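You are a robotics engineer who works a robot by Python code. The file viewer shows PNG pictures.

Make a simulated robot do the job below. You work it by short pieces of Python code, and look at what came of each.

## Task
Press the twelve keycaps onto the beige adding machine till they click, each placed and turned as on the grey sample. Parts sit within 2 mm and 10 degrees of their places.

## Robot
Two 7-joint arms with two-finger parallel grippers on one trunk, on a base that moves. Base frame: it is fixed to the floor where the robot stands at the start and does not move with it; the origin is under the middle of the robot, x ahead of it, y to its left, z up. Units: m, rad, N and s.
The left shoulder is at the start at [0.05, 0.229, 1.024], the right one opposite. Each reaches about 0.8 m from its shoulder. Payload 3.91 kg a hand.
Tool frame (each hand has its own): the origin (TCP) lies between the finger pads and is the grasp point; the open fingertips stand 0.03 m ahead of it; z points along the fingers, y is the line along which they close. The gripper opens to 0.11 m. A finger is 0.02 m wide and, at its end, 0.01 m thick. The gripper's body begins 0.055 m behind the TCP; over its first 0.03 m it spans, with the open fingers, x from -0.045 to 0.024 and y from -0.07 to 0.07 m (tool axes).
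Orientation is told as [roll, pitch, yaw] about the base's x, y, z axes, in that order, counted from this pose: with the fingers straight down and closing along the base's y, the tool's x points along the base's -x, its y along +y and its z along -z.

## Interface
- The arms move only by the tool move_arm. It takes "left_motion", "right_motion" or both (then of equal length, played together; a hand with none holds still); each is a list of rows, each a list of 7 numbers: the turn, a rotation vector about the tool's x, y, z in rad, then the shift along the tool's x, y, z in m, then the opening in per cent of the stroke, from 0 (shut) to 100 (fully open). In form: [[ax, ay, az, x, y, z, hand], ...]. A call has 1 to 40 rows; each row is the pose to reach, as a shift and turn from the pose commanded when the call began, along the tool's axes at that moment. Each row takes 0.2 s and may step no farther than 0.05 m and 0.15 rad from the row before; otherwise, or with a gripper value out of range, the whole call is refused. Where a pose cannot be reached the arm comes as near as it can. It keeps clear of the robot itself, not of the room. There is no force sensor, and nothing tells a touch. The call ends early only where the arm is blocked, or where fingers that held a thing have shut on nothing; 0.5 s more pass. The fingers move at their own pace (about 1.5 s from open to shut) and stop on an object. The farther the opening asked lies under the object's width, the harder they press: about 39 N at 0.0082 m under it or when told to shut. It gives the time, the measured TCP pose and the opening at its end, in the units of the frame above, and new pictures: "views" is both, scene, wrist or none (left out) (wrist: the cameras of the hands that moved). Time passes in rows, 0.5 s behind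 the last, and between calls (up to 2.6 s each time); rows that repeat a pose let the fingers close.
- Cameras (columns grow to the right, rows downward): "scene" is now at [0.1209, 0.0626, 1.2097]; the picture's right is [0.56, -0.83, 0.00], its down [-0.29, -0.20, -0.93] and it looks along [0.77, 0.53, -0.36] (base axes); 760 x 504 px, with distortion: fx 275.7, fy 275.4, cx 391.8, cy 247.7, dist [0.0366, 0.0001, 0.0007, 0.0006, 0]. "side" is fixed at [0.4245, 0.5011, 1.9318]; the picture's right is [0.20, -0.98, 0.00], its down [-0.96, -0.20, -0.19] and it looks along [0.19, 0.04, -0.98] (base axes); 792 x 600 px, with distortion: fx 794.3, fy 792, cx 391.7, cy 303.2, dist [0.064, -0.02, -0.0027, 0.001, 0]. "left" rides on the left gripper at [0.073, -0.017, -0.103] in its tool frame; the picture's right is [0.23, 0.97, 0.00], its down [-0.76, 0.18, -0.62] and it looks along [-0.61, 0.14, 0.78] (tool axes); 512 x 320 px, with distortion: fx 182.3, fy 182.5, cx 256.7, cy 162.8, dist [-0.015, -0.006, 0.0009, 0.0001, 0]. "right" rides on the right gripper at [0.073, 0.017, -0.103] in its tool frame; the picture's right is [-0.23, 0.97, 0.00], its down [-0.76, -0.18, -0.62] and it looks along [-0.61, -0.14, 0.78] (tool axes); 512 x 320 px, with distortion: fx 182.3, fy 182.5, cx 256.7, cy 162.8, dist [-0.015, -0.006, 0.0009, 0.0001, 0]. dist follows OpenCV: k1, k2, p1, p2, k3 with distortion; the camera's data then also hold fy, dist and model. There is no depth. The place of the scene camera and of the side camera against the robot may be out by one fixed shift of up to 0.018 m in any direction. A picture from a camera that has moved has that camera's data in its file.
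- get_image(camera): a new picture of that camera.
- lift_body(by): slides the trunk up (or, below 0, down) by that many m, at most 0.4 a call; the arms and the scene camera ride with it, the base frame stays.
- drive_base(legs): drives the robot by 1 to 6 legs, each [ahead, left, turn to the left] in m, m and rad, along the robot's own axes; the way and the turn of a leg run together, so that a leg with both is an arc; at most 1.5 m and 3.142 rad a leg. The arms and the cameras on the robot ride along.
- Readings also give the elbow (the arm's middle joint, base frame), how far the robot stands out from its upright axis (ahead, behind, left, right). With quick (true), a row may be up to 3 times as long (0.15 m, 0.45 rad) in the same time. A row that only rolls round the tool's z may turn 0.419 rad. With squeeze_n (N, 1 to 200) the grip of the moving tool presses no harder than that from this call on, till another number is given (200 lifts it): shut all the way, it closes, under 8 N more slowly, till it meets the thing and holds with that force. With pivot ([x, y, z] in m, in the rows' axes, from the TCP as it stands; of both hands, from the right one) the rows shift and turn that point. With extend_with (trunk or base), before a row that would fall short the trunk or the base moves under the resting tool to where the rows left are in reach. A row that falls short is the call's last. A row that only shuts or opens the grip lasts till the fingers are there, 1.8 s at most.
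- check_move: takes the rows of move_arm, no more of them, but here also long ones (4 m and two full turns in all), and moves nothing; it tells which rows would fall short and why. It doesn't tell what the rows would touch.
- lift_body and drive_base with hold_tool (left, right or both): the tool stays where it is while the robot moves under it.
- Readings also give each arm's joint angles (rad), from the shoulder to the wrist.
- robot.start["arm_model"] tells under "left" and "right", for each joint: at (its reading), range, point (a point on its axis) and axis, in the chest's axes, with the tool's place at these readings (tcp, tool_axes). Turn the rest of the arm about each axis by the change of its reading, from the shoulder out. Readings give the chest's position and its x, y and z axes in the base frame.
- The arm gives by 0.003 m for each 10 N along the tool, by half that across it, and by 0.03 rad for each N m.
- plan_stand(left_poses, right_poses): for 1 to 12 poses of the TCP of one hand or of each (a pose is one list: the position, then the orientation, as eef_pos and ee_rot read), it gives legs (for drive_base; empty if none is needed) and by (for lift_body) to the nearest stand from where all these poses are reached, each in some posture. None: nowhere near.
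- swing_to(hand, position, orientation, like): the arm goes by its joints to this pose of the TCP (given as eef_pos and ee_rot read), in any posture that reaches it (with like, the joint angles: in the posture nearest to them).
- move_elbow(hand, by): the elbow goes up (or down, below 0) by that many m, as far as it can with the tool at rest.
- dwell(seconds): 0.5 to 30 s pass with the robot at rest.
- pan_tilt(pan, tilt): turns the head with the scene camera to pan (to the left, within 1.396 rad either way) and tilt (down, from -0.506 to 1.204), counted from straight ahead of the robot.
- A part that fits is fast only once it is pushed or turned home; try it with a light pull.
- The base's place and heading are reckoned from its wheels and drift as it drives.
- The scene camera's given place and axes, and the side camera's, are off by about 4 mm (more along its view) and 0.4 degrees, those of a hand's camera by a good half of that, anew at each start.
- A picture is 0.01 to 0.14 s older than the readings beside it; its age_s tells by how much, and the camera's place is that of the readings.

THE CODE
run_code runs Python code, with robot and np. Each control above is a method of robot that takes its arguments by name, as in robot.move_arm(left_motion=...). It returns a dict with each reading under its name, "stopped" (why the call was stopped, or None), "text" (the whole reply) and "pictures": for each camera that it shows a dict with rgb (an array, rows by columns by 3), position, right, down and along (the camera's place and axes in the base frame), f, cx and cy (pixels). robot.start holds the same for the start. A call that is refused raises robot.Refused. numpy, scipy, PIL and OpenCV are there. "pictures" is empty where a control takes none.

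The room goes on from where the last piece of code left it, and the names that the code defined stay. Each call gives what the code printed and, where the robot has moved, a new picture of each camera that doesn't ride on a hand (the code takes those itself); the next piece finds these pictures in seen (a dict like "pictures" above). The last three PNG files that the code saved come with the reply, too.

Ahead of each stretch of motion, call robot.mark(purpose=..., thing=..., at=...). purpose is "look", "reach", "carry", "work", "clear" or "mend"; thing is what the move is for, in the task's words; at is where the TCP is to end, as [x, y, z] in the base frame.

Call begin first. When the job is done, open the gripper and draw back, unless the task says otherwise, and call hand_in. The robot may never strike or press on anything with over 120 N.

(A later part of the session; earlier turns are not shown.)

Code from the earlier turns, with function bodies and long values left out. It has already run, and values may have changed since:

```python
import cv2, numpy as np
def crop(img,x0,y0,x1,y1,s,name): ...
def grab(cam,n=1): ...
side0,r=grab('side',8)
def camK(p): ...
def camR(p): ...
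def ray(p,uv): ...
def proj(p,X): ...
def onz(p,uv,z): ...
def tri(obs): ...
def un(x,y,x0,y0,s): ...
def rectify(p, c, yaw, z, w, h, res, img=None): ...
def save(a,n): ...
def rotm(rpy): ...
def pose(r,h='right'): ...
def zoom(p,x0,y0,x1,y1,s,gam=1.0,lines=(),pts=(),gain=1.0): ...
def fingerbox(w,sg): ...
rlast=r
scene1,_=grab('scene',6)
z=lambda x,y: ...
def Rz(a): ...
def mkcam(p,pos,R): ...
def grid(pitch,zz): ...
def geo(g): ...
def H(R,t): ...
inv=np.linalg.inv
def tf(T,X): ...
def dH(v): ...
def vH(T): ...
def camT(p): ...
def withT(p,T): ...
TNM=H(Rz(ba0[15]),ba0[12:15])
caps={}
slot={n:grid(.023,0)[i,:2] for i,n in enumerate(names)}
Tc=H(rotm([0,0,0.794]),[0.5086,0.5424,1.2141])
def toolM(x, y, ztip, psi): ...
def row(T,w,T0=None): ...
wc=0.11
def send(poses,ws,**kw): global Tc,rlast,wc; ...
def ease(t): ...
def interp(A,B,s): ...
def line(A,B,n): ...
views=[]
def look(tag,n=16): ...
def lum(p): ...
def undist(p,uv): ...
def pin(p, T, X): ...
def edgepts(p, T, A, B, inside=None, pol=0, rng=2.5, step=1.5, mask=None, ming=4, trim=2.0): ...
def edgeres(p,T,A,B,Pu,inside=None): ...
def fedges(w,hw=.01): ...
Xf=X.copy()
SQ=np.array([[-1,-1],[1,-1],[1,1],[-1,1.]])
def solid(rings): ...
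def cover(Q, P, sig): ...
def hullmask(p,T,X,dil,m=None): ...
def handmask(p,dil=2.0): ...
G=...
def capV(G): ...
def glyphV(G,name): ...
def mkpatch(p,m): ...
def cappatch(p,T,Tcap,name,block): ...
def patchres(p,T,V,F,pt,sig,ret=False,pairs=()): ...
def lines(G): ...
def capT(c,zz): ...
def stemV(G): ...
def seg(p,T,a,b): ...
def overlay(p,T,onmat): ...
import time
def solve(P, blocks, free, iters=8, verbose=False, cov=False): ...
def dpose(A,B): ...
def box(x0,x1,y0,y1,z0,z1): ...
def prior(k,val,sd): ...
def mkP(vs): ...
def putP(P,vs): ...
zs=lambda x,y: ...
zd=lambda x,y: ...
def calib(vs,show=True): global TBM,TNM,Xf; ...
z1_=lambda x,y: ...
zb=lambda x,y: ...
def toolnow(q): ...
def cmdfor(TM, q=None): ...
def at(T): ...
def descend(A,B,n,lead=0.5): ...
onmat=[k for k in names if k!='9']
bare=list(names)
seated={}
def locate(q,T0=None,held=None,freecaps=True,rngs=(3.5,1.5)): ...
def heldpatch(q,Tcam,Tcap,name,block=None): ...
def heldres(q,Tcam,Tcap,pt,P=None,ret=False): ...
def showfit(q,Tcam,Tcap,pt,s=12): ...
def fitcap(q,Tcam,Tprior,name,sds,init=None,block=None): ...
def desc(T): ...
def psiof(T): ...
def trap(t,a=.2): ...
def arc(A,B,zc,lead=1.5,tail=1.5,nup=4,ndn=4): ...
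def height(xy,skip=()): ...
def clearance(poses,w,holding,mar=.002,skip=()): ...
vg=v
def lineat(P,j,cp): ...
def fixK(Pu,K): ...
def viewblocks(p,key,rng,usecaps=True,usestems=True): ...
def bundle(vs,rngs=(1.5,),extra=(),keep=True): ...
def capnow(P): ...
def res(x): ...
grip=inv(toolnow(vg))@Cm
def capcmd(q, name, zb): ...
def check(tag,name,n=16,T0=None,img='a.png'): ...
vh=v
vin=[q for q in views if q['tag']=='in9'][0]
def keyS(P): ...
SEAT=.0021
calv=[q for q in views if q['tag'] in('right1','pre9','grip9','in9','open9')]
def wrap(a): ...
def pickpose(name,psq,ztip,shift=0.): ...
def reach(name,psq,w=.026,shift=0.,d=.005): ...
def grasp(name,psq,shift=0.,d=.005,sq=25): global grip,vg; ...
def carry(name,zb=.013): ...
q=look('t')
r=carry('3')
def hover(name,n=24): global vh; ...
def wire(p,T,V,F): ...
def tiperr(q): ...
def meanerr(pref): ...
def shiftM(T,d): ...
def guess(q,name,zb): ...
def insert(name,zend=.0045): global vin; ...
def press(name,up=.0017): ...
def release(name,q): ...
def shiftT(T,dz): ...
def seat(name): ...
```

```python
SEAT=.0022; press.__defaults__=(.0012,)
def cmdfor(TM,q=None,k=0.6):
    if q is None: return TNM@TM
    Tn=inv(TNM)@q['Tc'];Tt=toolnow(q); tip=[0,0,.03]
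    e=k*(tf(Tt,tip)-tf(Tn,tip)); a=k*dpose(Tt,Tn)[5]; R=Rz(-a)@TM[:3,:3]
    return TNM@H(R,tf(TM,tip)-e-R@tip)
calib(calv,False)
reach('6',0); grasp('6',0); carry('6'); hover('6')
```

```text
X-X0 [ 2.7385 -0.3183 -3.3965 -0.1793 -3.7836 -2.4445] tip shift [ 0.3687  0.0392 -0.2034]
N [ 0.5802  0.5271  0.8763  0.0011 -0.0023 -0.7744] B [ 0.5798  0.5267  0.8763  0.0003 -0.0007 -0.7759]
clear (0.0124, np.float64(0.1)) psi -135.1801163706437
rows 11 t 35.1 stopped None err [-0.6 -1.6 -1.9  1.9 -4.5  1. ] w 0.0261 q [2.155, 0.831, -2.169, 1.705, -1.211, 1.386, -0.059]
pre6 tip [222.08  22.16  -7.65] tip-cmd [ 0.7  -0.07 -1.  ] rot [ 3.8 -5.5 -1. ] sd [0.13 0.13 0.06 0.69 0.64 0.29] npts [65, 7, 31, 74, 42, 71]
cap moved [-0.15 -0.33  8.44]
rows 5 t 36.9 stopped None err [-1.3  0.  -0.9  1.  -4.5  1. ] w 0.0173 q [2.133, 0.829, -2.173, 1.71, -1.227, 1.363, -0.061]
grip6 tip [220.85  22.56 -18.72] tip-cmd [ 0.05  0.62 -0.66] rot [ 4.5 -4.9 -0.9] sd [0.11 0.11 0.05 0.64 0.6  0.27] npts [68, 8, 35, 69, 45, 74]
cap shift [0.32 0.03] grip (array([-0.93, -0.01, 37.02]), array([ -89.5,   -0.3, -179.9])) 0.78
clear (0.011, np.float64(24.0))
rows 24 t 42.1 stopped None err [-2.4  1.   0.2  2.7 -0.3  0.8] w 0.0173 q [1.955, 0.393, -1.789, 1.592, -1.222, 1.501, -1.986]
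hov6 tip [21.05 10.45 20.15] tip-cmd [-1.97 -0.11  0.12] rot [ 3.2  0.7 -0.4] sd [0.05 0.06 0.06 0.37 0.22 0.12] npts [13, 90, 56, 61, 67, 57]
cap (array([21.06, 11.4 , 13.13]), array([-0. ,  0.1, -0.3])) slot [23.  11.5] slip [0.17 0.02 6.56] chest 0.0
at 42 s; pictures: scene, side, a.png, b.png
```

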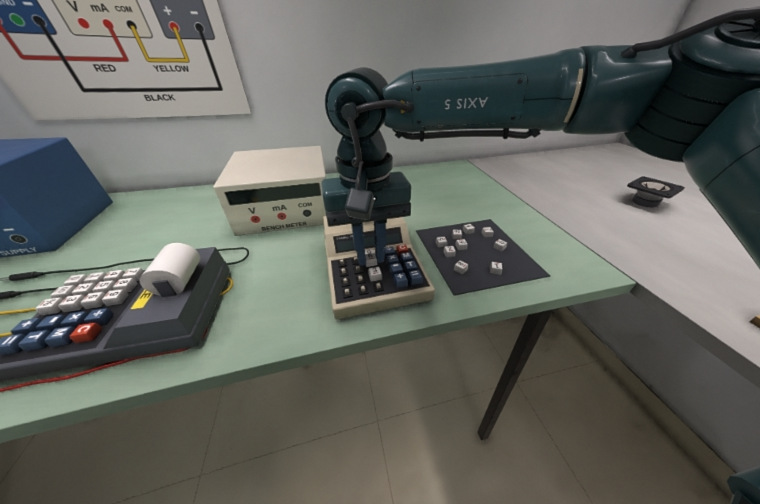

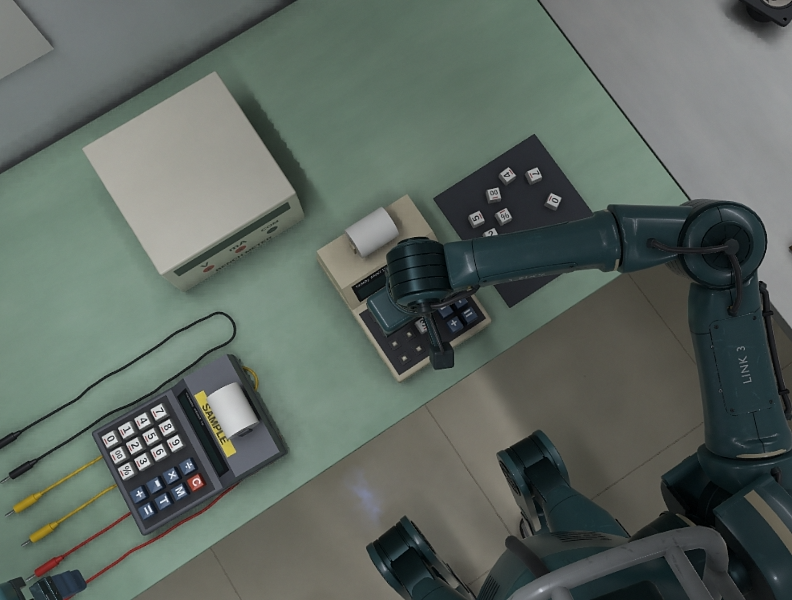

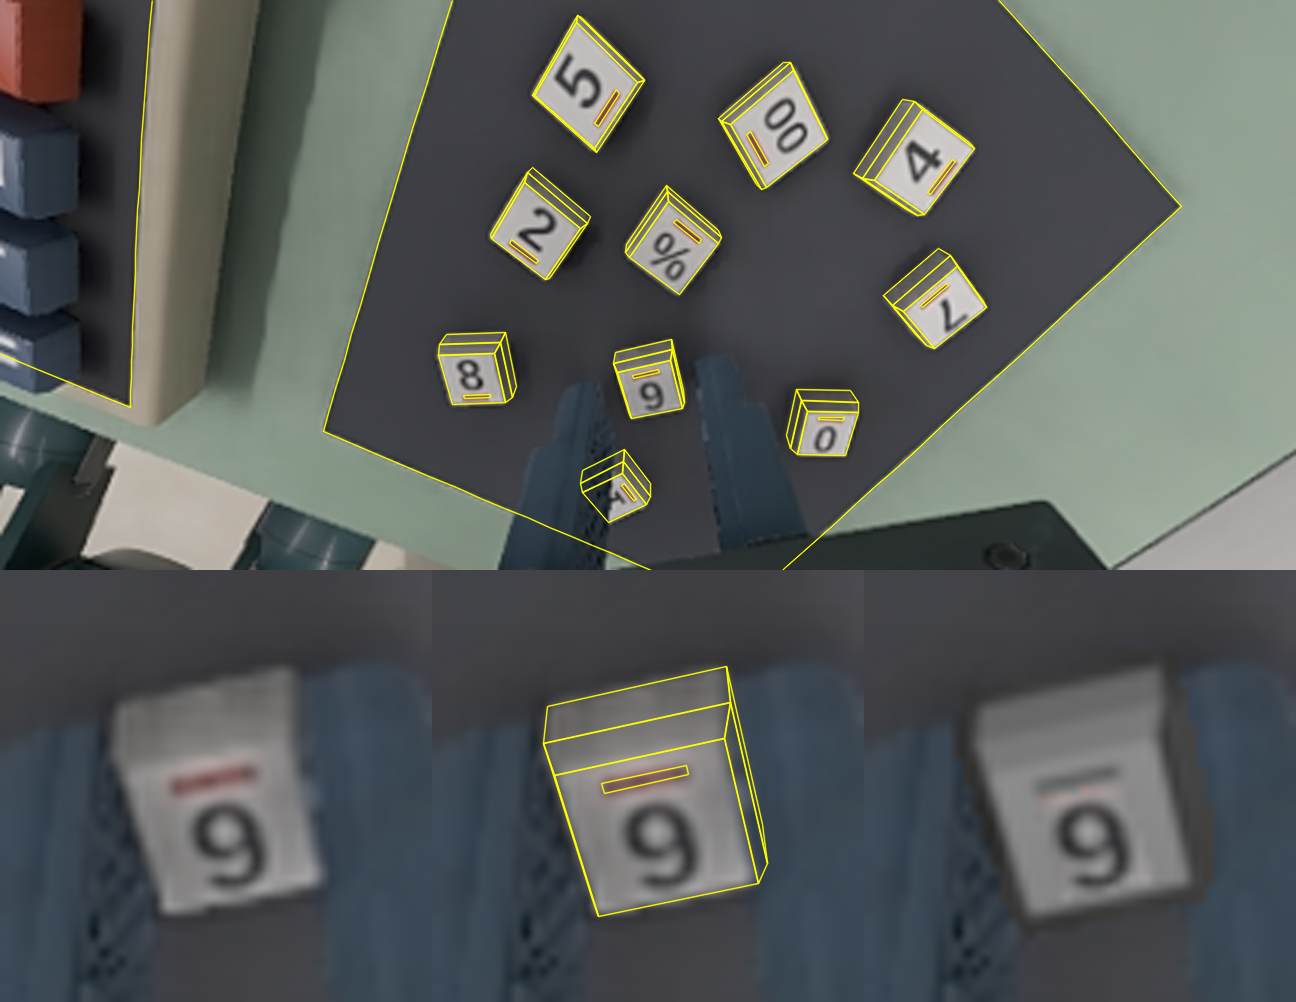

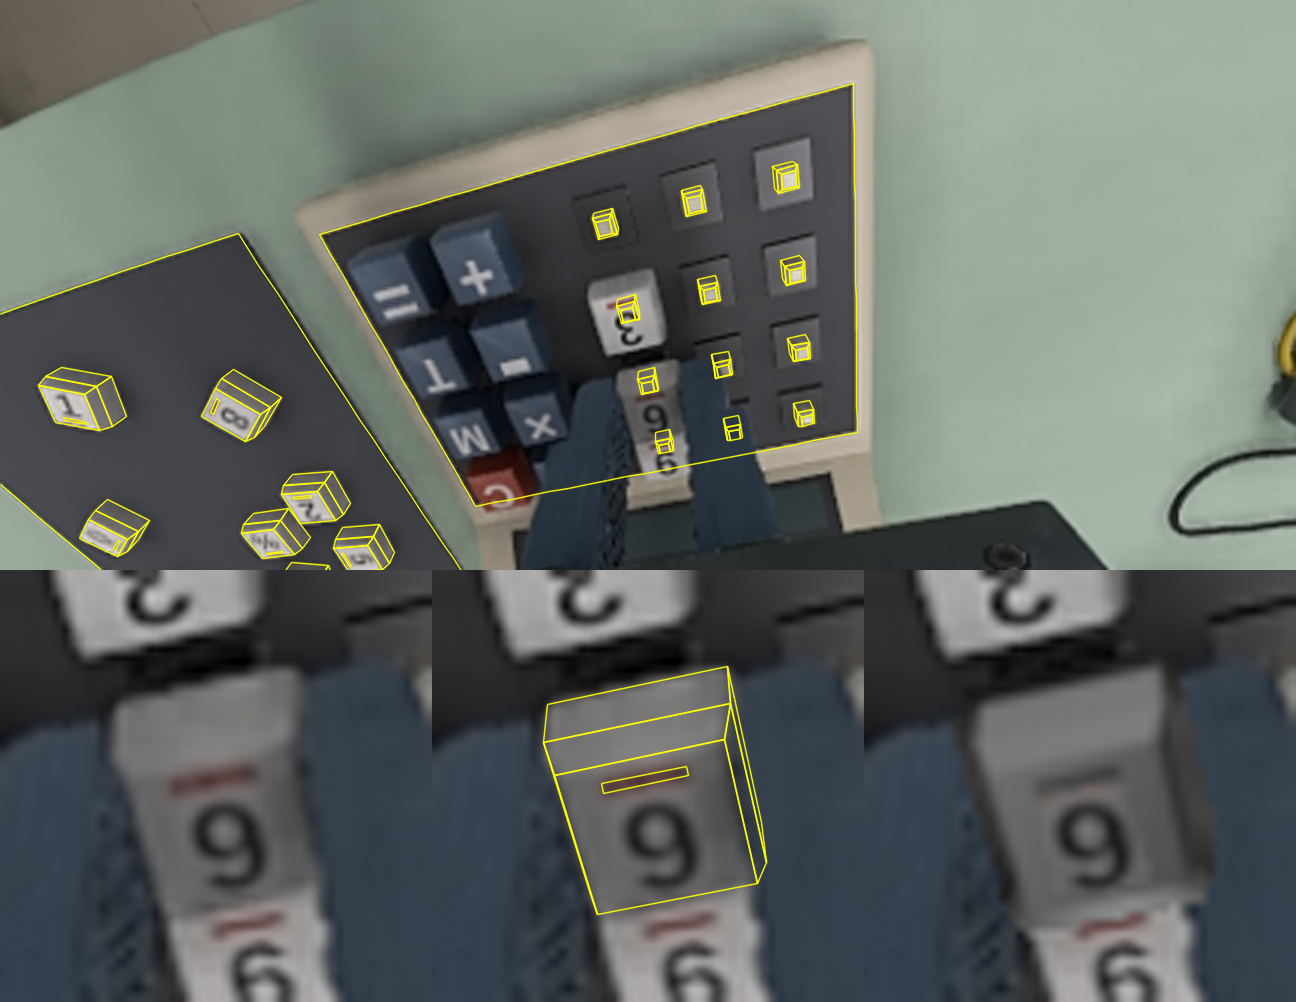

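```python
seat('6')
```

```text
rows 4 t 43.2 stopped None err [-0.2  0.7 -0.4  4.1  1.1  0.4] w 0.0173 q [1.939, 0.403, -1.796, 1.604, -1.236, 1.485, -1.986]
chest 0.0
in6 tip [23.57 10.77 10.94] tip-cmd [-0.69  0.16 -0.83] rot [ 2.7  3.1 -1. ] sd [0.04 0.06 0.05 0.37 0.2  0.11] npts [15, 95, 58, 59, 64, 60]
  rigid grip -> (array([23.56, 11.73,  3.92]), array([-0. ,  0. , -0.1]))  on-stem z 4.59  slip [-0.16 -0.02 16.19]
rows 8 t 45.1 stopped None err [ 0.8  1.5 -1.2  4.8  1.8 -4.2] w 0.0173 q [1.936, 0.403, -1.796, 1.607, -1.243, 1.484, -1.977]
chest -0.0003
pull6 tip [23.04 10.81  9.1 ] tip-cmd [-0.66  0.42 -2.06] rot [ 5.   2.6 -4.4] sd [0.04 0.06 0.05 0.37 0.19 0.11] npts [15, 97, 59, 58, 63, 60]
  rigid grip -> (array([23.04, 11.78,  2.08]), array([-0.2,  0.2, -0.2]))  on-stem z 1.24  slip [ 0.73  0.04 -8.47]
rows 1 t 45.8 stopped None err [-2.3 -0.3 -1.8  4.1 -1.7  3.8] w 0.021 q [1.937, 0.401, -1.794, 1.609, -1.241, 1.487, -1.984]
open6 tip [22.96  9.65 10.06] tip-cmd [-0.74 -0.74 -1.1 ] rot [4.6 0.8 4.6] sd [0.04 0.06 0.05 0.36 0.19 0.11] npts [15, 4, 96, 58, 58, 64, 59]
  rigid grip -> (array([22.96, 10.61,  3.04]), array([ 0.3,  0.1, -0.3]))  on-stem z 2.16  slip [-0.19 -0.3  40.17]
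SPRING BACK 0.96 mm
at 46 s; pictures: scene, side, a.png, c.png
```

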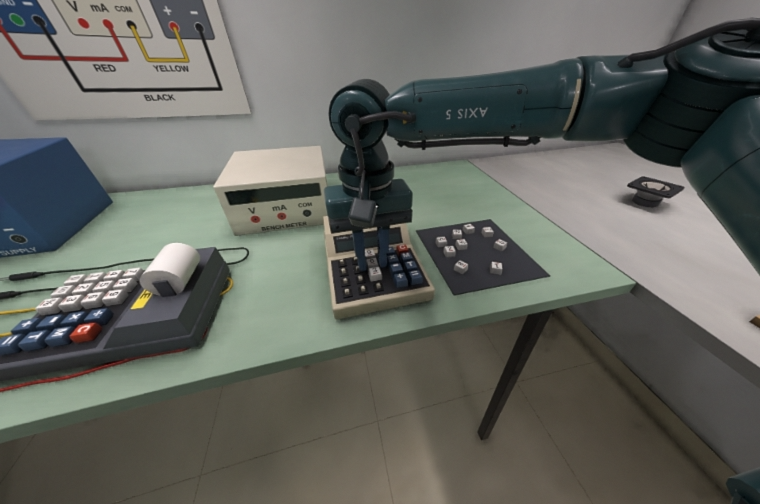

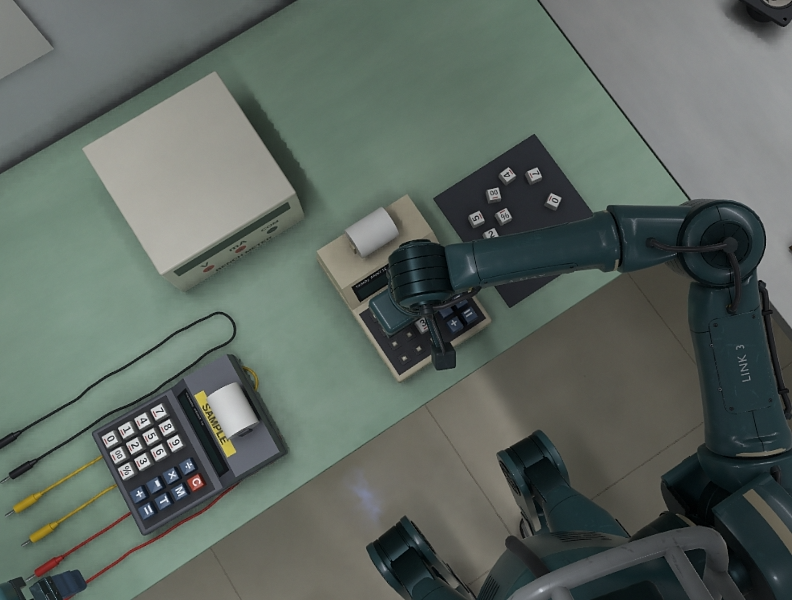

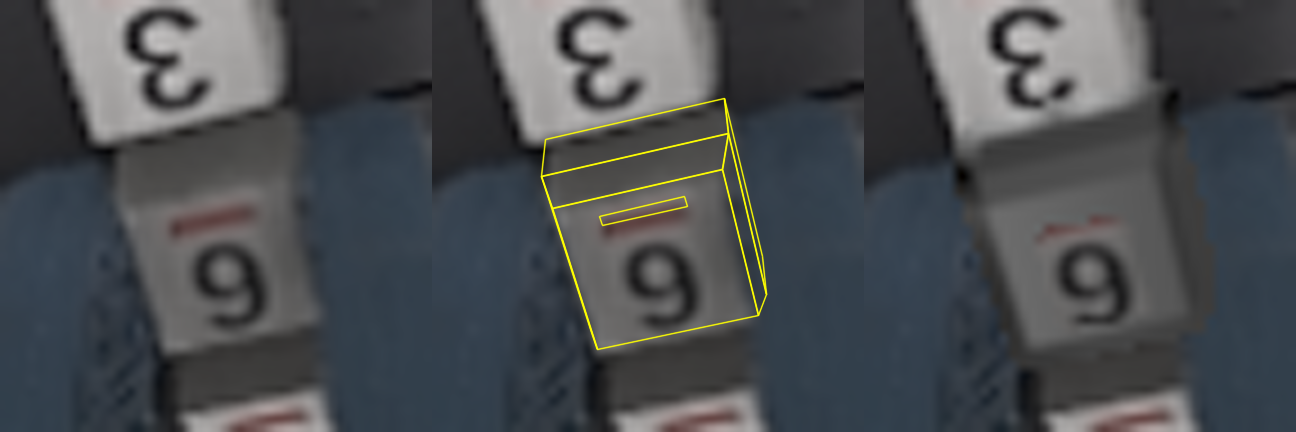

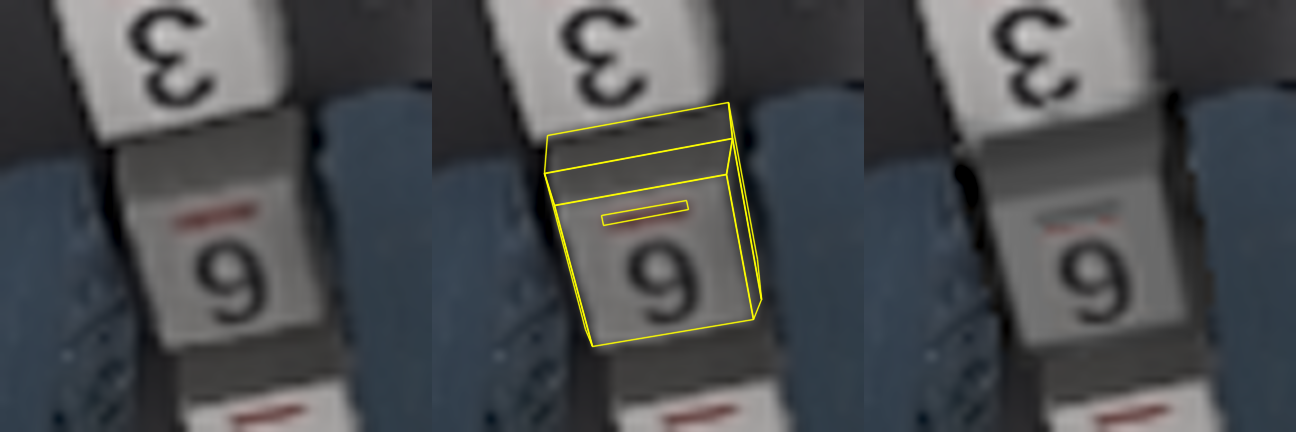

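```python
cmdfor.__defaults__=(None,0.35)
def insert(name,zend=.0045):
    global vin
    d=0.75*(tiperr(vh)-meanerr(('hov','in','open'))); z0=(toolnow(vh)@grip)[2,3]
    ps=[shiftM(capcmd(vh,name,zb),d) for zb in(max(z0-.001,.011),.009,.0065,zend)]
    robot.mark(purpose="carry",thing="keycap "+name,at=at(ps[-1]))
    r=send(ps,[0]*len(ps)); print('chest',r['chest axes'][0][2])
    vin,C=check('in'+name,name,T0=guess(vh,name,zend),img=None)
    return C[2,3]<.007 and np.abs(C[:2,3]-slot[name]).max()<.0015
def press(name,up=.0015):
    d=0.85*(tiperr(vin)-meanerr(('hov','in','open')))
    ps=[shiftM(capcmd(vin,name,SEAT+dz),d) for dz in(-.001,-.005,-.0066,-.0066,-.003,0,up-.0004,up)]
    robot.mark(purpose="work",thing="keycap "+name,at=at(capcmd(vin,name,SEAT)))
    r=send(ps,[0]*len(ps)); print('chest',r['chest axes'][0][2])
    q,C=check('pull'+name,name,T0=guess(vin,name,SEAT+.0005),img='a.png')
    return q,C
def room(name,psq,w=.026,shift=0.):
    # least sideways gap between the open fingers and the other caps on the mat
    T=pickpose(name,psq,0,shift);best=[]
    for k in onmat:
        if k==name: continue
        t=np.linspace(0,1,30)[:,None];Q=np.vstack([SQ[i]+(SQ[(i+1)%4]-SQ[i])*t for i in range(4)])*.0088
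        Q=np.abs(tf(inv(T)@capT(caps[k],0),np.c_[Q,np.zeros(len(Q))])[:,:2])-[.01,w/2+.01]
        best.append((round(float((np.linalg.norm(np.maximum(Q,0),axis=1)+np.minimum(Q.max(1),0)).min()*1e3),1),k))
    return sorted(best)[:2]
for k,p_ in(('4',-180),('0',0),('1',-180),('7',0),('%',-180),('8',-90)): print(k,room(k,p_))
reach('4',-180); grasp('4',-180); carry('4'); hover('4')
```

```text
4 [(10.1, '7'), (11.4, '00')]
0 [(17.7, '7'), (36.9, '1')]
1 [(23.4, '8'), (48.0, '2')]
7 [(9.8, '0'), (13.7, '4')]
% [(-1.5, '2'), (3.6, '5')]
8 [(12.2, '2'), (25.0, '1')]
clear (0.0085, np.float64(1.7)) psi -85.46024327392676
rows 16 t 49.9 stopped None err [ 1.5  0.5  1.5  0.5  3.3 -0.8] w 0.0267 q [1.939, 0.688, -1.991, 1.25, -1.246, 1.494, -1.161]
pre4 tip [244.03 106.3   -5.35] tip-cmd [0.14 2.12 1.3 ] rot [ 5.4 -1.3  0.6] sd [0.17 0.16 0.13 0.86 0.64 0.59] npts [101, 42, 59, 31]
cap moved [-0.16 -0.42 -2.76]
rows 5 t 51.6 stopped None err [-0.4 -1.   1.  -0.2  2.5  2.1] w 0.0171 q [1.922, 0.7, -1.995, 1.278, -1.26, 1.468, -1.145]
grip4 tip [243.43 103.34 -19.17] tip-cmd [-0.25  0.32 -0.06] rot [-0.6  1.4  2.6] sd [0.15 0.13 0.12 0.79 0.61 0.53] npts [106, 68, 32]
cap shift [-0.12 -0.52] grip (array([-0.18, -0.12, 36.57]), array([ 89.1,  -0.1, 179.9])) 0.73
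clear (0.0106, np.float64(18.0))
rows 18 t 55.7 stopped None err [-0.1 -0.6 -0.8  3.5 -0.9  5.2] w 0.0171 q [2.159, 0.183, -2.077, 1.499, -0.946, 1.292, 1.051]
hov4 tip [-23.09  11.94  18.98] tip-cmd [-0.19  0.27 -0.6 ] rot [ 4.2 -3.9  6.3] sd [0.12 0.09 0.11 0.54 0.57 0.24] npts [90, 5, 18, 19, 51, 36]
cap (array([-23.18,  11.78,  12.4 ]), array([ 0.4,  0.1, -0.1])) slot [-23.   11.5] slip [ 0.06  0.13 -2.31] chest 0.0
at 56 s; pictures: scene, side, a.png, b.png
```

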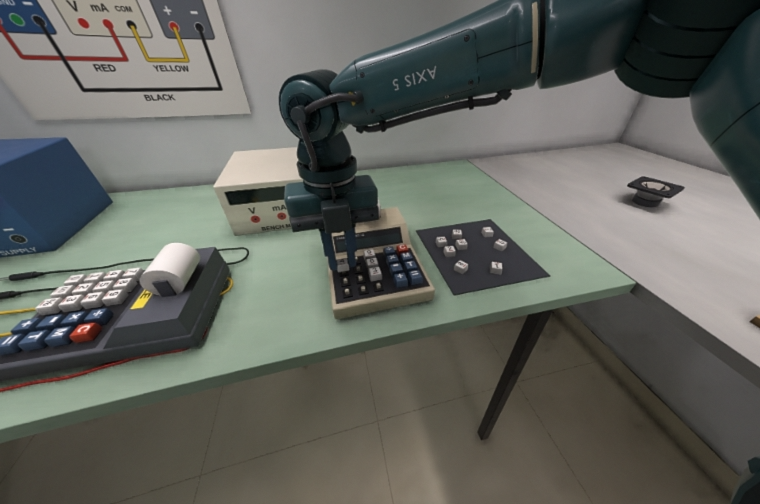

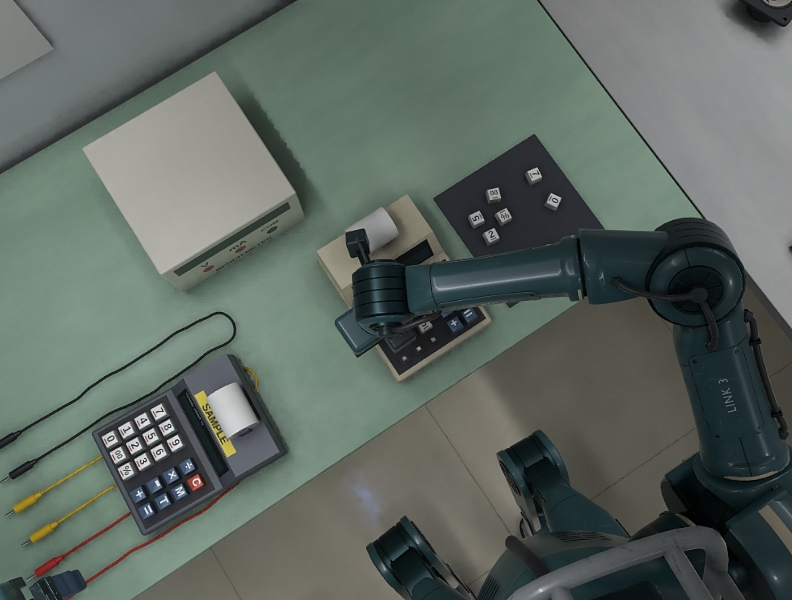

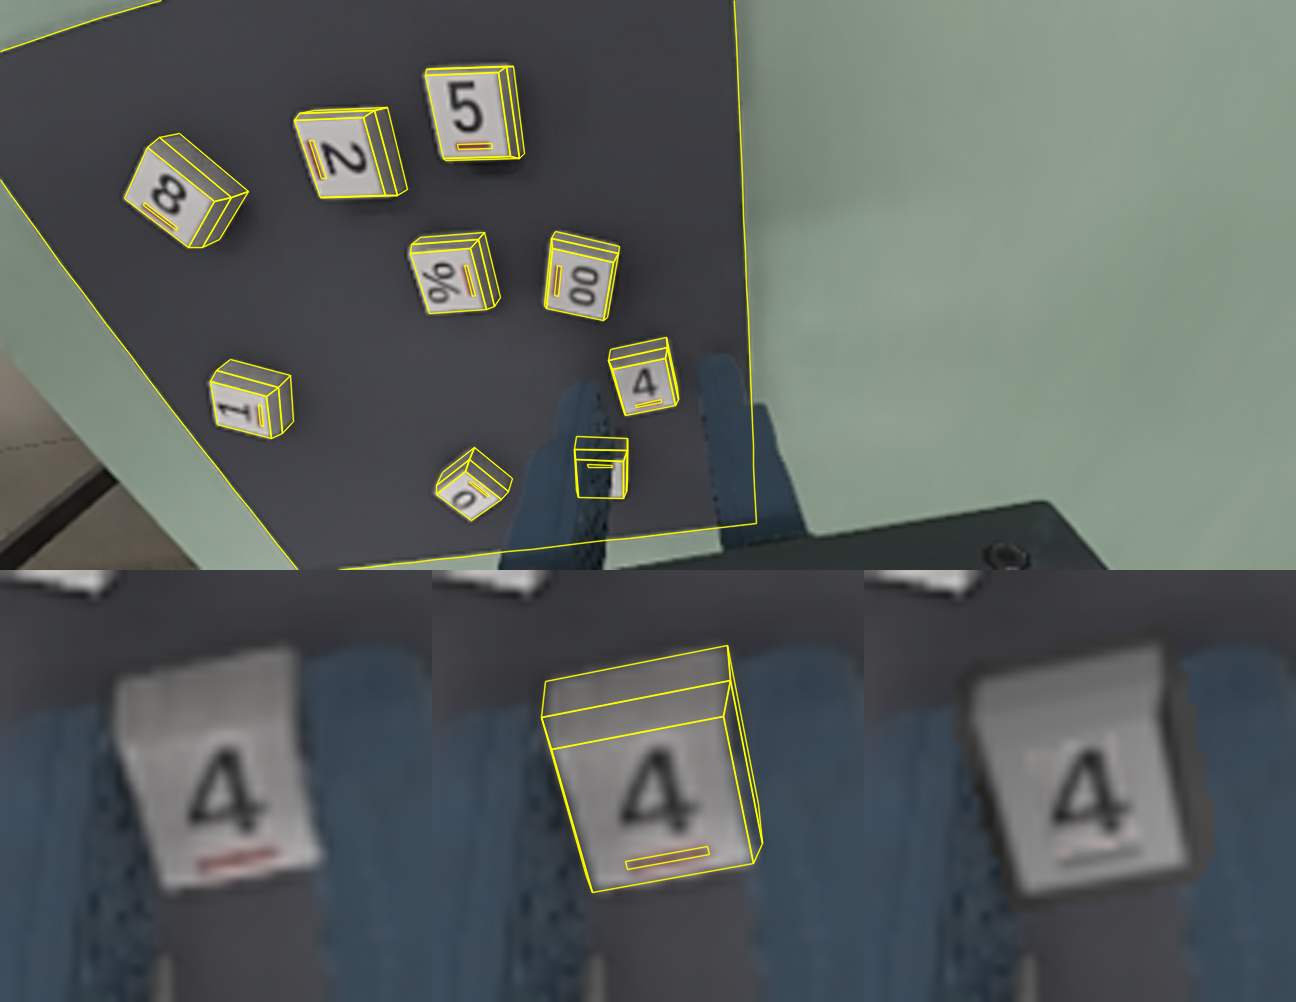

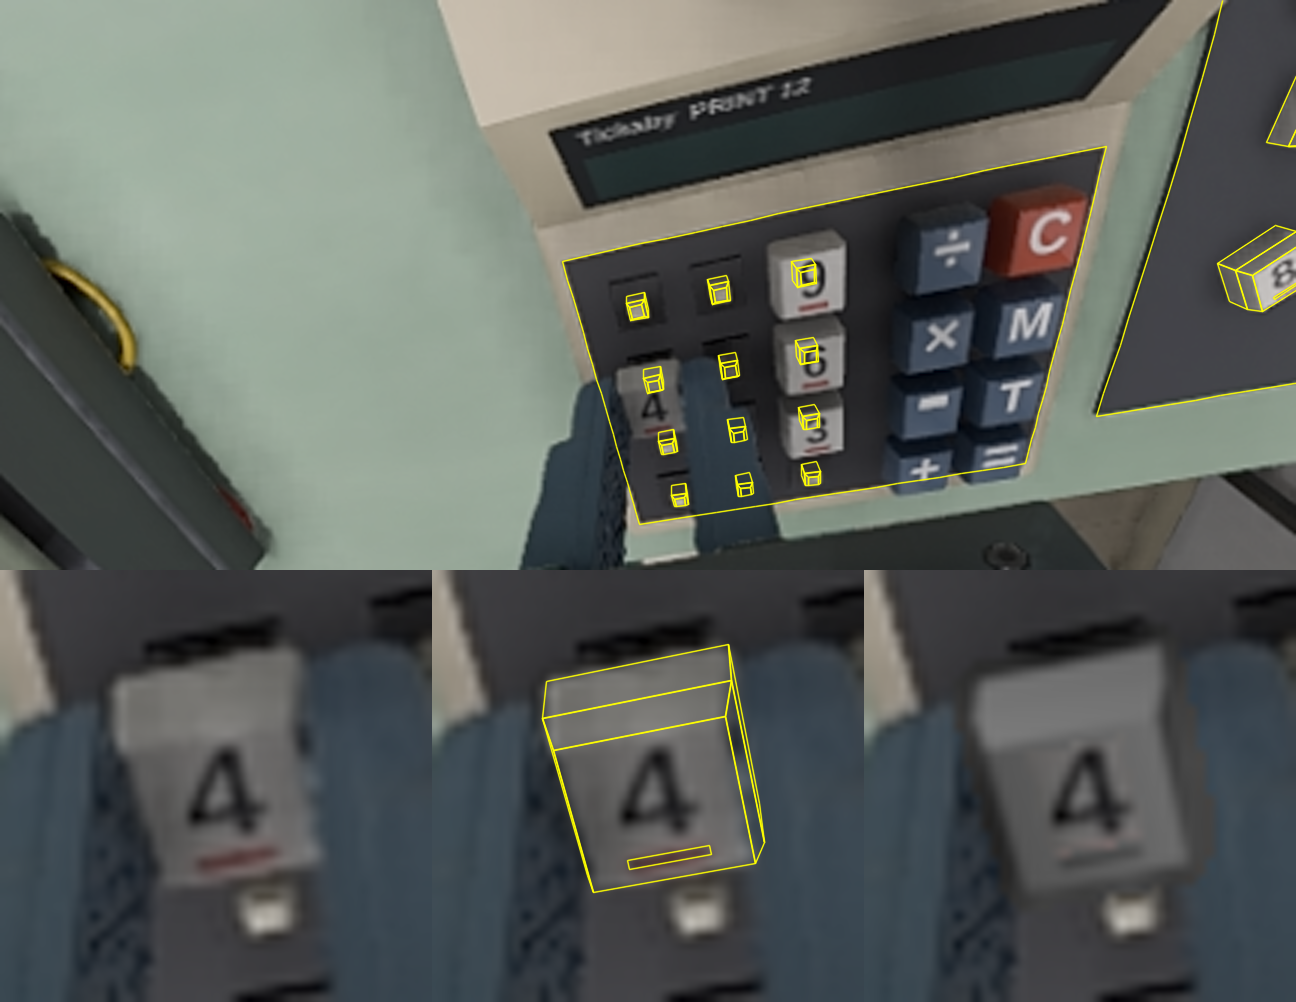

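```python
print(meanerr(('hov','in','open'))*1e3); seat('4')
```

```text
[-0.5614 -0.0591 -0.6912]
rows 4 t 56.8 stopped None err [-0.3  0.1  0.2  2.7  1.2  2.5] w 0.0171 q [2.149, 0.182, -2.084, 1.503, -0.951, 1.278, 1.061]
chest 0.0002
in4 tip [-23.12  12.2   12.23] tip-cmd [-0.68  0.56  0.48] rot [ 2.9 -3.6  4.4] sd [0.11 0.09 0.11 0.54 0.58 0.24] npts [94, 5, 15, 18, 48, 37]
  rigid grip -> (array([-23.21,  12.03,   5.65]), array([-0.1,  0. , -0.1]))  on-stem z 4.59  slip [  0.05   0.22 -13.89]
rows 8 t 58.4 stopped None err [-0.2 -0.7 -0.5  1.3  2.5  0.6] w 0.0171 q [2.143, 0.183, -2.084, 1.506, -0.955, 1.274, 1.065]
chest 0.0
pull4 tip [-22.98  11.84   9.46] tip-cmd [-0.66  0.26 -1.24] rot [ 0.8 -3.   2.4] sd [0.11 0.09 0.11 0.56 0.57 0.24] npts [96, 6, 15, 16, 48, 38]
  rigid grip -> (array([-23.07,  11.66,   2.89]), array([-0.1, -0.1, -0.1]))  on-stem z 2.73  slip [-0.14 -0.08  0.33]
Traceback (most recent call last):
  File "code35", line 1, in <module>
    print(meanerr(('hov','in','open'))*1e3); seat('4')
                                             ~~~~^^^^^
  File "code31", line 37, in seat
    assert C[2,3]<SEAT+.0006,'not down'
           ^^^^^^^^^^^^^^^^^
AssertionError: not down
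at 58 s; pictures: scene, side, a.png
```

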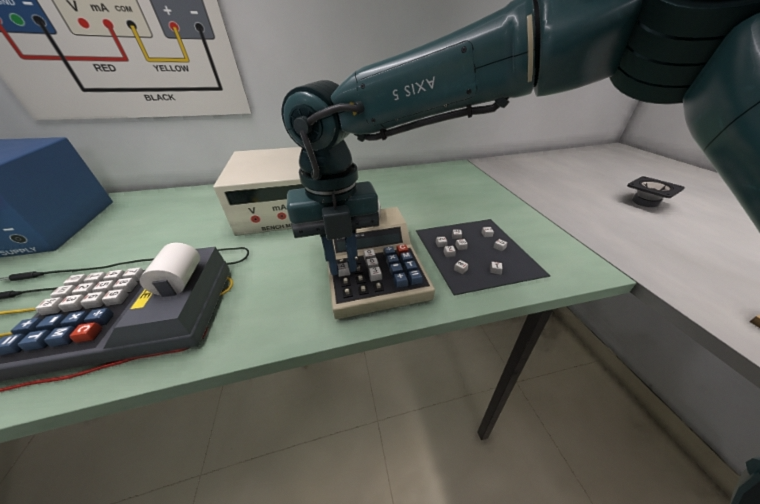

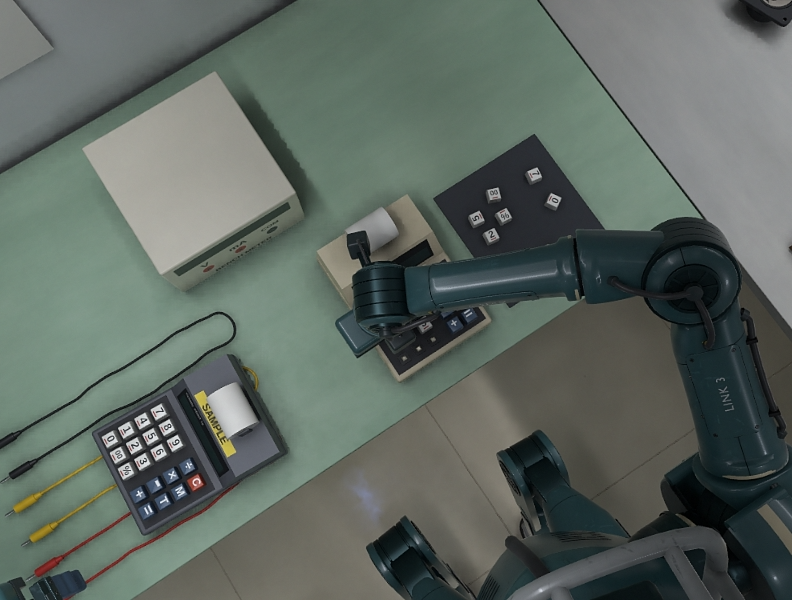

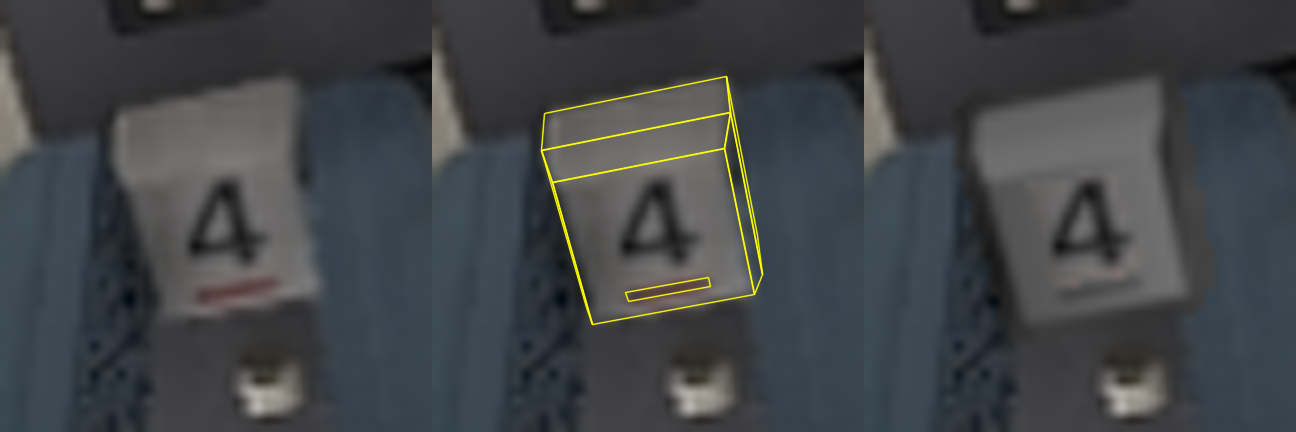

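```python
def morepull(name,dz=.0008):
    q0=views[-1]; z0=(toolnow(q0)@grip)[2,3]; B=shiftM(Tc,[0,0,dz])
    robot.mark(purpose="work",thing="keycap "+name,at=at(B))
    r=send([B],[0]); print('chest',r['chest axes'][0][2])
    q,C=check('pull'+name,name,T0=q0['T'].copy()); print('rise %.2f'%((C[2,3]-z0)*1e3))
    assert abs(C[2,3]-z0)<.00015
    sb=release(name,q); bare.remove(name)
morepull('4')
```

```text
rows 1 t 58.8 stopped None err [-0.2 -0.7 -1.3  1.3  2.5  0.6] w 0.0171 q [2.143, 0.183, -2.084, 1.506, -0.955, 1.274, 1.065]
chest 0.0
pull4 tip [-22.98  11.85   9.47] tip-cmd [-0.66  0.27 -2.03] rot [ 1.1 -2.8  1.9] sd [0.11 0.09 0.11 0.56 0.57 0.24] npts [96, 6, 15, 17, 48, 38]
  rigid grip -> (array([-23.08,  11.67,   2.89]), array([-0.1, -0.1, -0.1]))  on-stem z 2.70  slip [-0.14 -0.07 -2.75]
rise 0.01
rows 1 t 59.4 stopped None err [-0.3  0.6  0.2  1.9  3.3 -0.4] w 0.0213 q [2.145, 0.183, -2.082, 1.499, -0.953, 1.279, 1.061]
open4 tip [-22.62  13.05  11.66] tip-cmd [-0.3   1.47  0.17] rot [ 0.8 -2.   0.8] sd [0.1  0.08 0.09 0.52 0.45 0.24] npts [94, 5, 15, 21, 48, 36]
  rigid grip -> (array([-22.72,  12.88,   5.09]), array([-0.2, -0.1, -0. ]))  on-stem z 2.79  slip [-0.17 -0.03 -6.89]
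SPRING BACK 2.20 mm
at 59 s; pictures: scene, side, a.png, c.png
```

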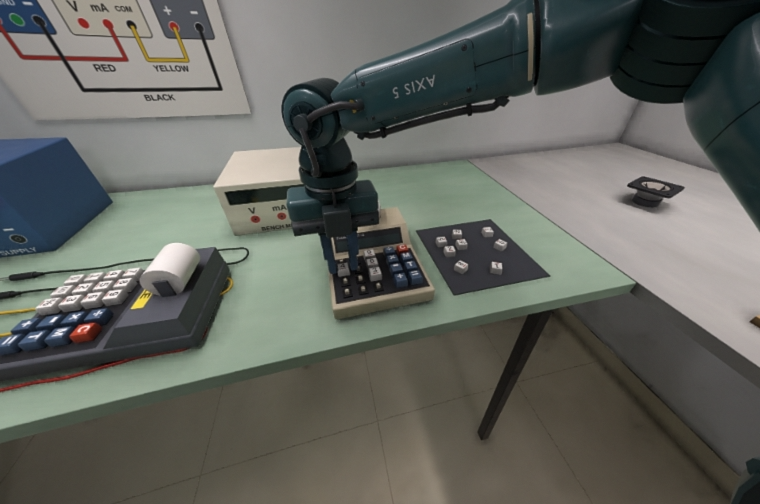

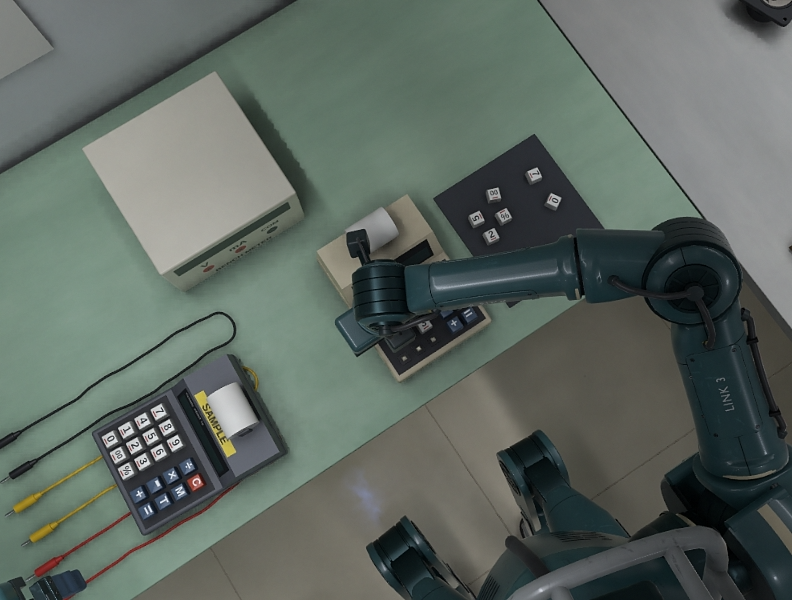

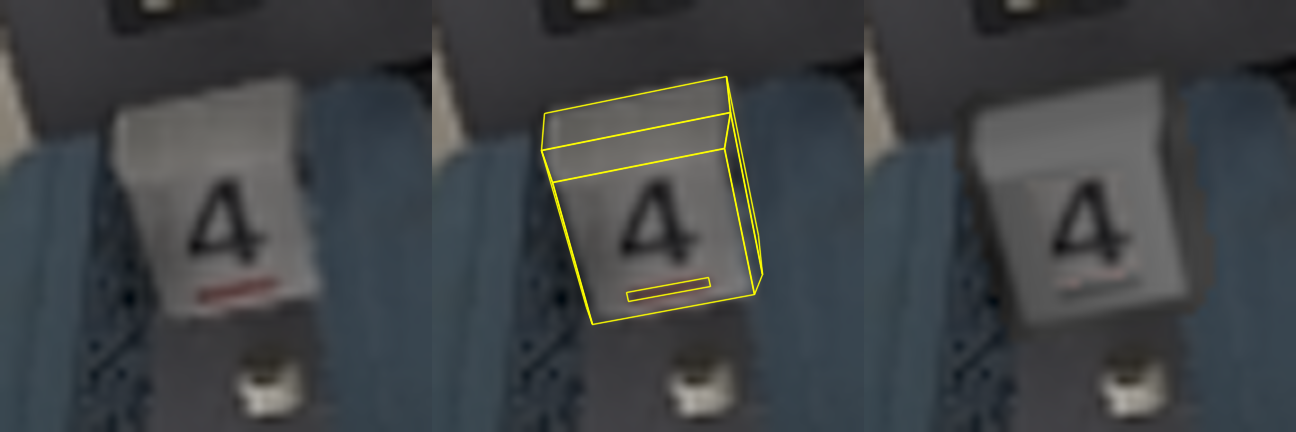

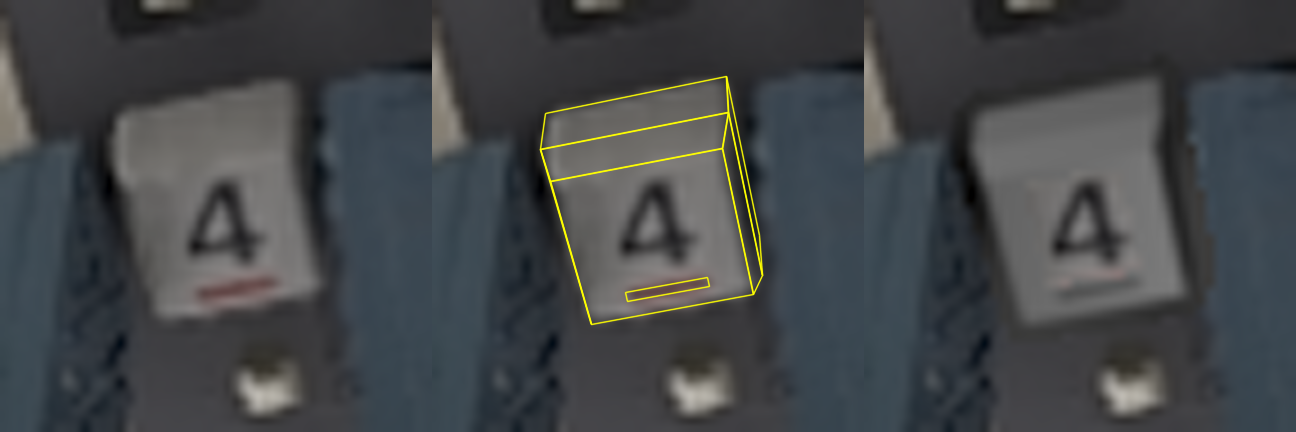

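```python
t=time.time()
bv=[side0,scene1]+[q for q in views if q['tag'] in('right1','pre9','hov9','pre3','hov3','pre6','hov6','pre4','hov4')]
P,B=bundle(bv)
def relocate(q):
    P=mkP([q]);B=viewblocks(q,'T0',1.5); solve(P,B,['T0'],iters=8); q['T']=P['T0']
for q in views:
    if not any(q is b for b in bv): relocate(q)
calv=[q for q in views if q['tag'].startswith(('hov','in','open','grip')) or (q['tag'].startswith('pre') and q['tag']!='press9')]
calib(calv); print(time.time()-t)
for n_ in('9','3','6','4'):
    a=[q for q in views if q['tag']=='grip'+n_][-1]; b=[q for q in views if q['tag'].startswith('pull'+n_)][-1]
    print(n_,'seat',(tf(toolnow(b),[0,0,.037])[2]-tf(toolnow(a),[0,0,.037])[2]+G['mz'])*1e3)
reach('0',0); grasp('0',0); carry('0'); hover('0')
```

```text
6957.9229888189175
xl=-40.98 xr=99.19 yf=-49.49 yb=49.48 mx=226.64 my=41.51 mw=174.79 mh=189.95 ma=-0.7 mz=-25.59 hb=8.82 ht=7.78 z1=7.92 ch=12.17 by=-5.57 bw=3.89 bh=0.61 sh=2.57 st=1.7 sz1=7.36 sz=9.18 hz=2.3 bias_h=-155.89 bias_side=-59.02 bias_scen=-135.67 tp=0.24 tm=2.39 None
0 [0.01, -0.08, 0.01, -0.09, 0.05, 0.02, -0.04, 0.04]
1 [-0.02, -0.04, -0.04, 0.04, -0.02, -0.03, 0.07]
2 [-0.04, 0.03, 0.11, -0.03, 0.02, -0.07, 0.01]
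3 [0.01, -0.02, 0.0, 0.0, -0.12]
4 [0.04, 0.02, 0.03, -0.01, 0.08, -0.12, -0.02]
5 [-0.01, -0.03, 0.02, -0.11, 0.19]
6 [-0.0, -0.0, -0.01]
7 [0.05, 0.01, -0.04, -0.03, -0.03, -0.02]
X-X0 [ 3.0019 -0.3175 -3.5802 -1.1874 -4.     -2.2258] tip shift [ 0.6063  0.161  -0.3866]
N [ 0.5801  0.5268  0.8767 -0.0013 -0.0016 -0.7753] B [ 0.5796  0.5266  0.8762 -0.0002 -0.0005 -0.7751]
pre9     cmd [ 1.1 -0.1  0.2  1.9  2.2 -5.8] read [-1.2  0.1 -0.4 -0.3  2.2  0.9] cam [-0.6 -0.2  0.6  1.1  0.2  0.5]
grip9    cmd [ 0.9 -0.1  0.5  2.6  3.2 -5.3] read [ 0.   0.5  0.4  1.9 -0.7 -1.6] cam [ 0.   0.5  0.5  2.4  0.3 -0.1]
hov9     cmd [-0.5 -0.4 -1.5  0.9  4.9  1.9] read [-0.1 -0.9 -0.3  0.7 -0.   0.6] cam [-0.5 -0.5  1.6  2.6 -0.7  1.2]
in9      cmd [-0.2  0.1  0.  -1.3 -2.3 -1.6] read [-0.2  0.1 -1.2  2.5  0.7 -0.2] cam [ 0.7 -0.5 -0.3  1.   0.1  0.1]
open9    cmd [ 0.2  0.3 -0.1 -1.3  0.9 -0.5] read [ 0.5  0.1  0.2 -1.5 -0.   0.4] cam [ 0.   0.6 -1.1  0.1  1.4  1. ]
pre3     cmd [-1.1 -0.9  0.2 -3.8 -2.3  3.5] read [ 0.3  0.3 -0.2 -0.5 -1.3  0.8] cam [ 0.7 -1.   0.3  2.6 -0.1  1. ]
grip3    cmd [ 0.1  0.4  0.8 -3.2 -2.2  2.6] read [ 0.4 -0.2  0.2  0.2 -1.1 -0. ] cam [ 0.3 -0.4  1.1 -0.8 -0.1 -0.6]
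hov3     cmd [ 0.2 -0.4 -0.8 -4.1  2.1  4.3] read [ 0.2 -0.2 -1.  -1.8  2.2 -0.5] cam [-0.3  0.1 -0.1 -1.9  0.7  1.2]
in3      cmd [ 0.2 -0.1 -0.4 -5.8 -1.4  1.7] read [ 0.7  0.1 -0.3 -3.5 -0.3  1. ] cam [-0.5  0.4  0.4 -3.3 -3.3  2. ]
open3    cmd [ 0.5 -0.   0.3 -4.8  6.1 -1.4] read [ 0.2 -0.9 -1.7 -4.5  7.2  0.5] cam [-0.5  0.2 -0.8 -3.9  4.6  1.2]
pre6     cmd [ 0.7 -0.9 -1.   3.3 -3.5 -0.5] read [-0.2  0.1  0.1 -0.6 -0.2 -1.2] cam [ 0.5  0.   1.3 -1.4 -1.8 -0.2]
grip6    cmd [ 0.  -0.2 -0.7  3.6 -3.5  0.2] read [ 0.8  0.1 -0.6  0.4  0.4 -0.6] cam [-0.4  0.   0.6  1.7 -0.1  0.4]
hov6     cmd [-1.6 -0.1  0.5  1.8  0.8 -1.1] read [ 0.6  0.3 -0.2  0.2  0.5 -1.8] cam [-0.9  0.   0.5  1.9 -0.3  1.5]
in6      cmd [-0.3  0.1 -0.5  1.3  3.1 -1.7] read [ 0.2 -0.8 -0.7 -0.2  0.9 -1.9] cam [ 0.8 -0.1  1.   0.2  1.1  0.1]
open6    cmd [-0.4 -0.8 -0.8  3.2  0.9  3.9] read [ 0.8  0.4  0.5 -0.3  0.6  0.2] cam [-0.  -0.3  0.5  0.7  0.1  1.2]
pre4     cmd [ 0.8  1.7  1.1  0.   1.8 -3.3] read [-0.1 -0.2 -1.1  2.6  0.5 -2.3] cam [-0.2 -0.1  0.6 -0.4  1.6 -0.9]
grip4    cmd [ 0.2 -0.3  0.7  0.   1.8  0.2] read [-0.5  0.2 -1.   2.5  1.5 -1.8] cam [ 0.   0.6  0.   0.4 -0.1 -0.2]
hov4     cmd [-0.1  0.  -0.1  1.9 -1.5  3.8] read [-0.7 -0.   0.2 -0.6 -1.9 -1.2] cam [ 0.1  0.7 -0.1 -0.2 -0.4  0.1]
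in4      cmd [-0.7  0.3  0.8  0.3 -1.8  1.9] read [-0.5 -0.1  0.1 -0.2 -3.1 -0.5] cam [-0.9  0.  -0.3 -0.4  0.2 -1. ]
open4    cmd [-0.2  1.3  0.7 -1.8  0.9 -1.9] read [ 0.3  0.5  0.1 -0.3 -1.4 -1.4] cam [-0.1  0.4  0.8  0.4 -0.3  1.8]
34.293377161026
9 seat 2.5887140960127
3 seat 2.3425533368467177
6 seat 2.575347846478091
4 seat 2.5190620465154363
clear (0.0116, np.float64(0.1)) psi -149.9711308871369
rows 14 t 62.7 stopped None err [ 0.3 -0.1 -1.9 -1.  -1.5  2. ] w 0.0266 q [2.119, 0.901, -2.15, 1.587, -1.243, 1.442, 0.04]
pre0 tip [274.86  38.5   -6.82] tip-cmd [-0.36  0.77 -0.4 ] rot [ 1.  -1.   1.2] sd [0.12 0.09 0.05 0.45 0.59 0.28] npts [57, 6, 42, 66, 8, 80]
cap moved [-0.06 -0.01 13.64]
rows 5 t 64.8 stopped None err [-0.8  0.6  1.9  1.  -2.  -2.2] w 0.0165 q [2.101, 0.902, -2.152, 1.593, -1.255, 1.422, 0.038]
grip0 tip [273.83  38.91 -15.86] tip-cmd [-1.46  1.46  2.41] rot [ 2.2 -2.3 -3. ] sd [0.11 0.08 0.04 0.43 0.57 0.26] npts [49, 6, 44, 72, 11, 83]
cap shift [-0.4  -0.32] grip (array([-1.78,  0.01, 39.75]), array([ -91.1,   -0.2, -180. ])) 0.57
clear (0.0137, np.float64(26.0))
rows 26 t 65.6 stopped stopped in row 3 (right hand): the held thing left the tool; the commanded pose is now the measured one err [  261.6  -152.7     3.9     1.8    -1.9 -2593.4] w 0.0 q [2.161, 0.894, -2.107, 1.567, -1.216, 1.52, -0.003]
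clock: 65.6
left_eef_pos: [0.1873, 0.8202, 1.1433]
left_ee_rot: [-0.001, -0.001, 0.794]
left_gripper_width: 0.1101
left_joint angles: [-0.216, 2.272, 0.51, 1.318, 2.213, -1.906, 0.12]
left_elbow: [-0.0202, 0.6323, 1.2224]
right_eef_pos: [0.7999, 0.3643, 0.9334]
right_ee_rot: [0.0, 0.0, -1.778]
right_gripper_width: 0.0
right_joint angles: [2.161, 0.894, -2.107, 1.567, -1.216, 1.52, -0.003]
right_elbow: [0.7169, 0.074, 1.1283]
right joints allow a turn about the tool's z of: [3.142, -2.967]
trunk travel left (down, up): [-0.245, 0.258]
robot x, y, heading: [0.2331, 0.2317, 0.792]
stands out: [0.588, 0.295, 0.529, 0.531]
chest position: [0.2303, 0.2313, 1.0247]
chest axes: [[0.7006, 0.7136, 0.0], [-0.7136, 0.7006, -0.0001], [-0.0001, 0.0, 1.0]]
head pan, tilt: [-0.25, 0.648]
stopped in row 3 (right hand): the held thing left the tool; the commanded pose is now the measured one
hov0 tip [-34.15 -42.76  38.6 ] tip-cmd [-11.22  -6.48  15.85] rot [-26.    8.7  -0.2] sd [0.29 0.48 0.78 1.85 1.84 1.09] npts [8]
cap (array([-34.28, -41.23,  28.81]), array([-0. , -1.5,  0.3])) slot [-23.  -34.5] slip [-1.61  1.42 35.9 ] chest 0.0
at 66 s; pictures: scene, side, a.png, b.png
```

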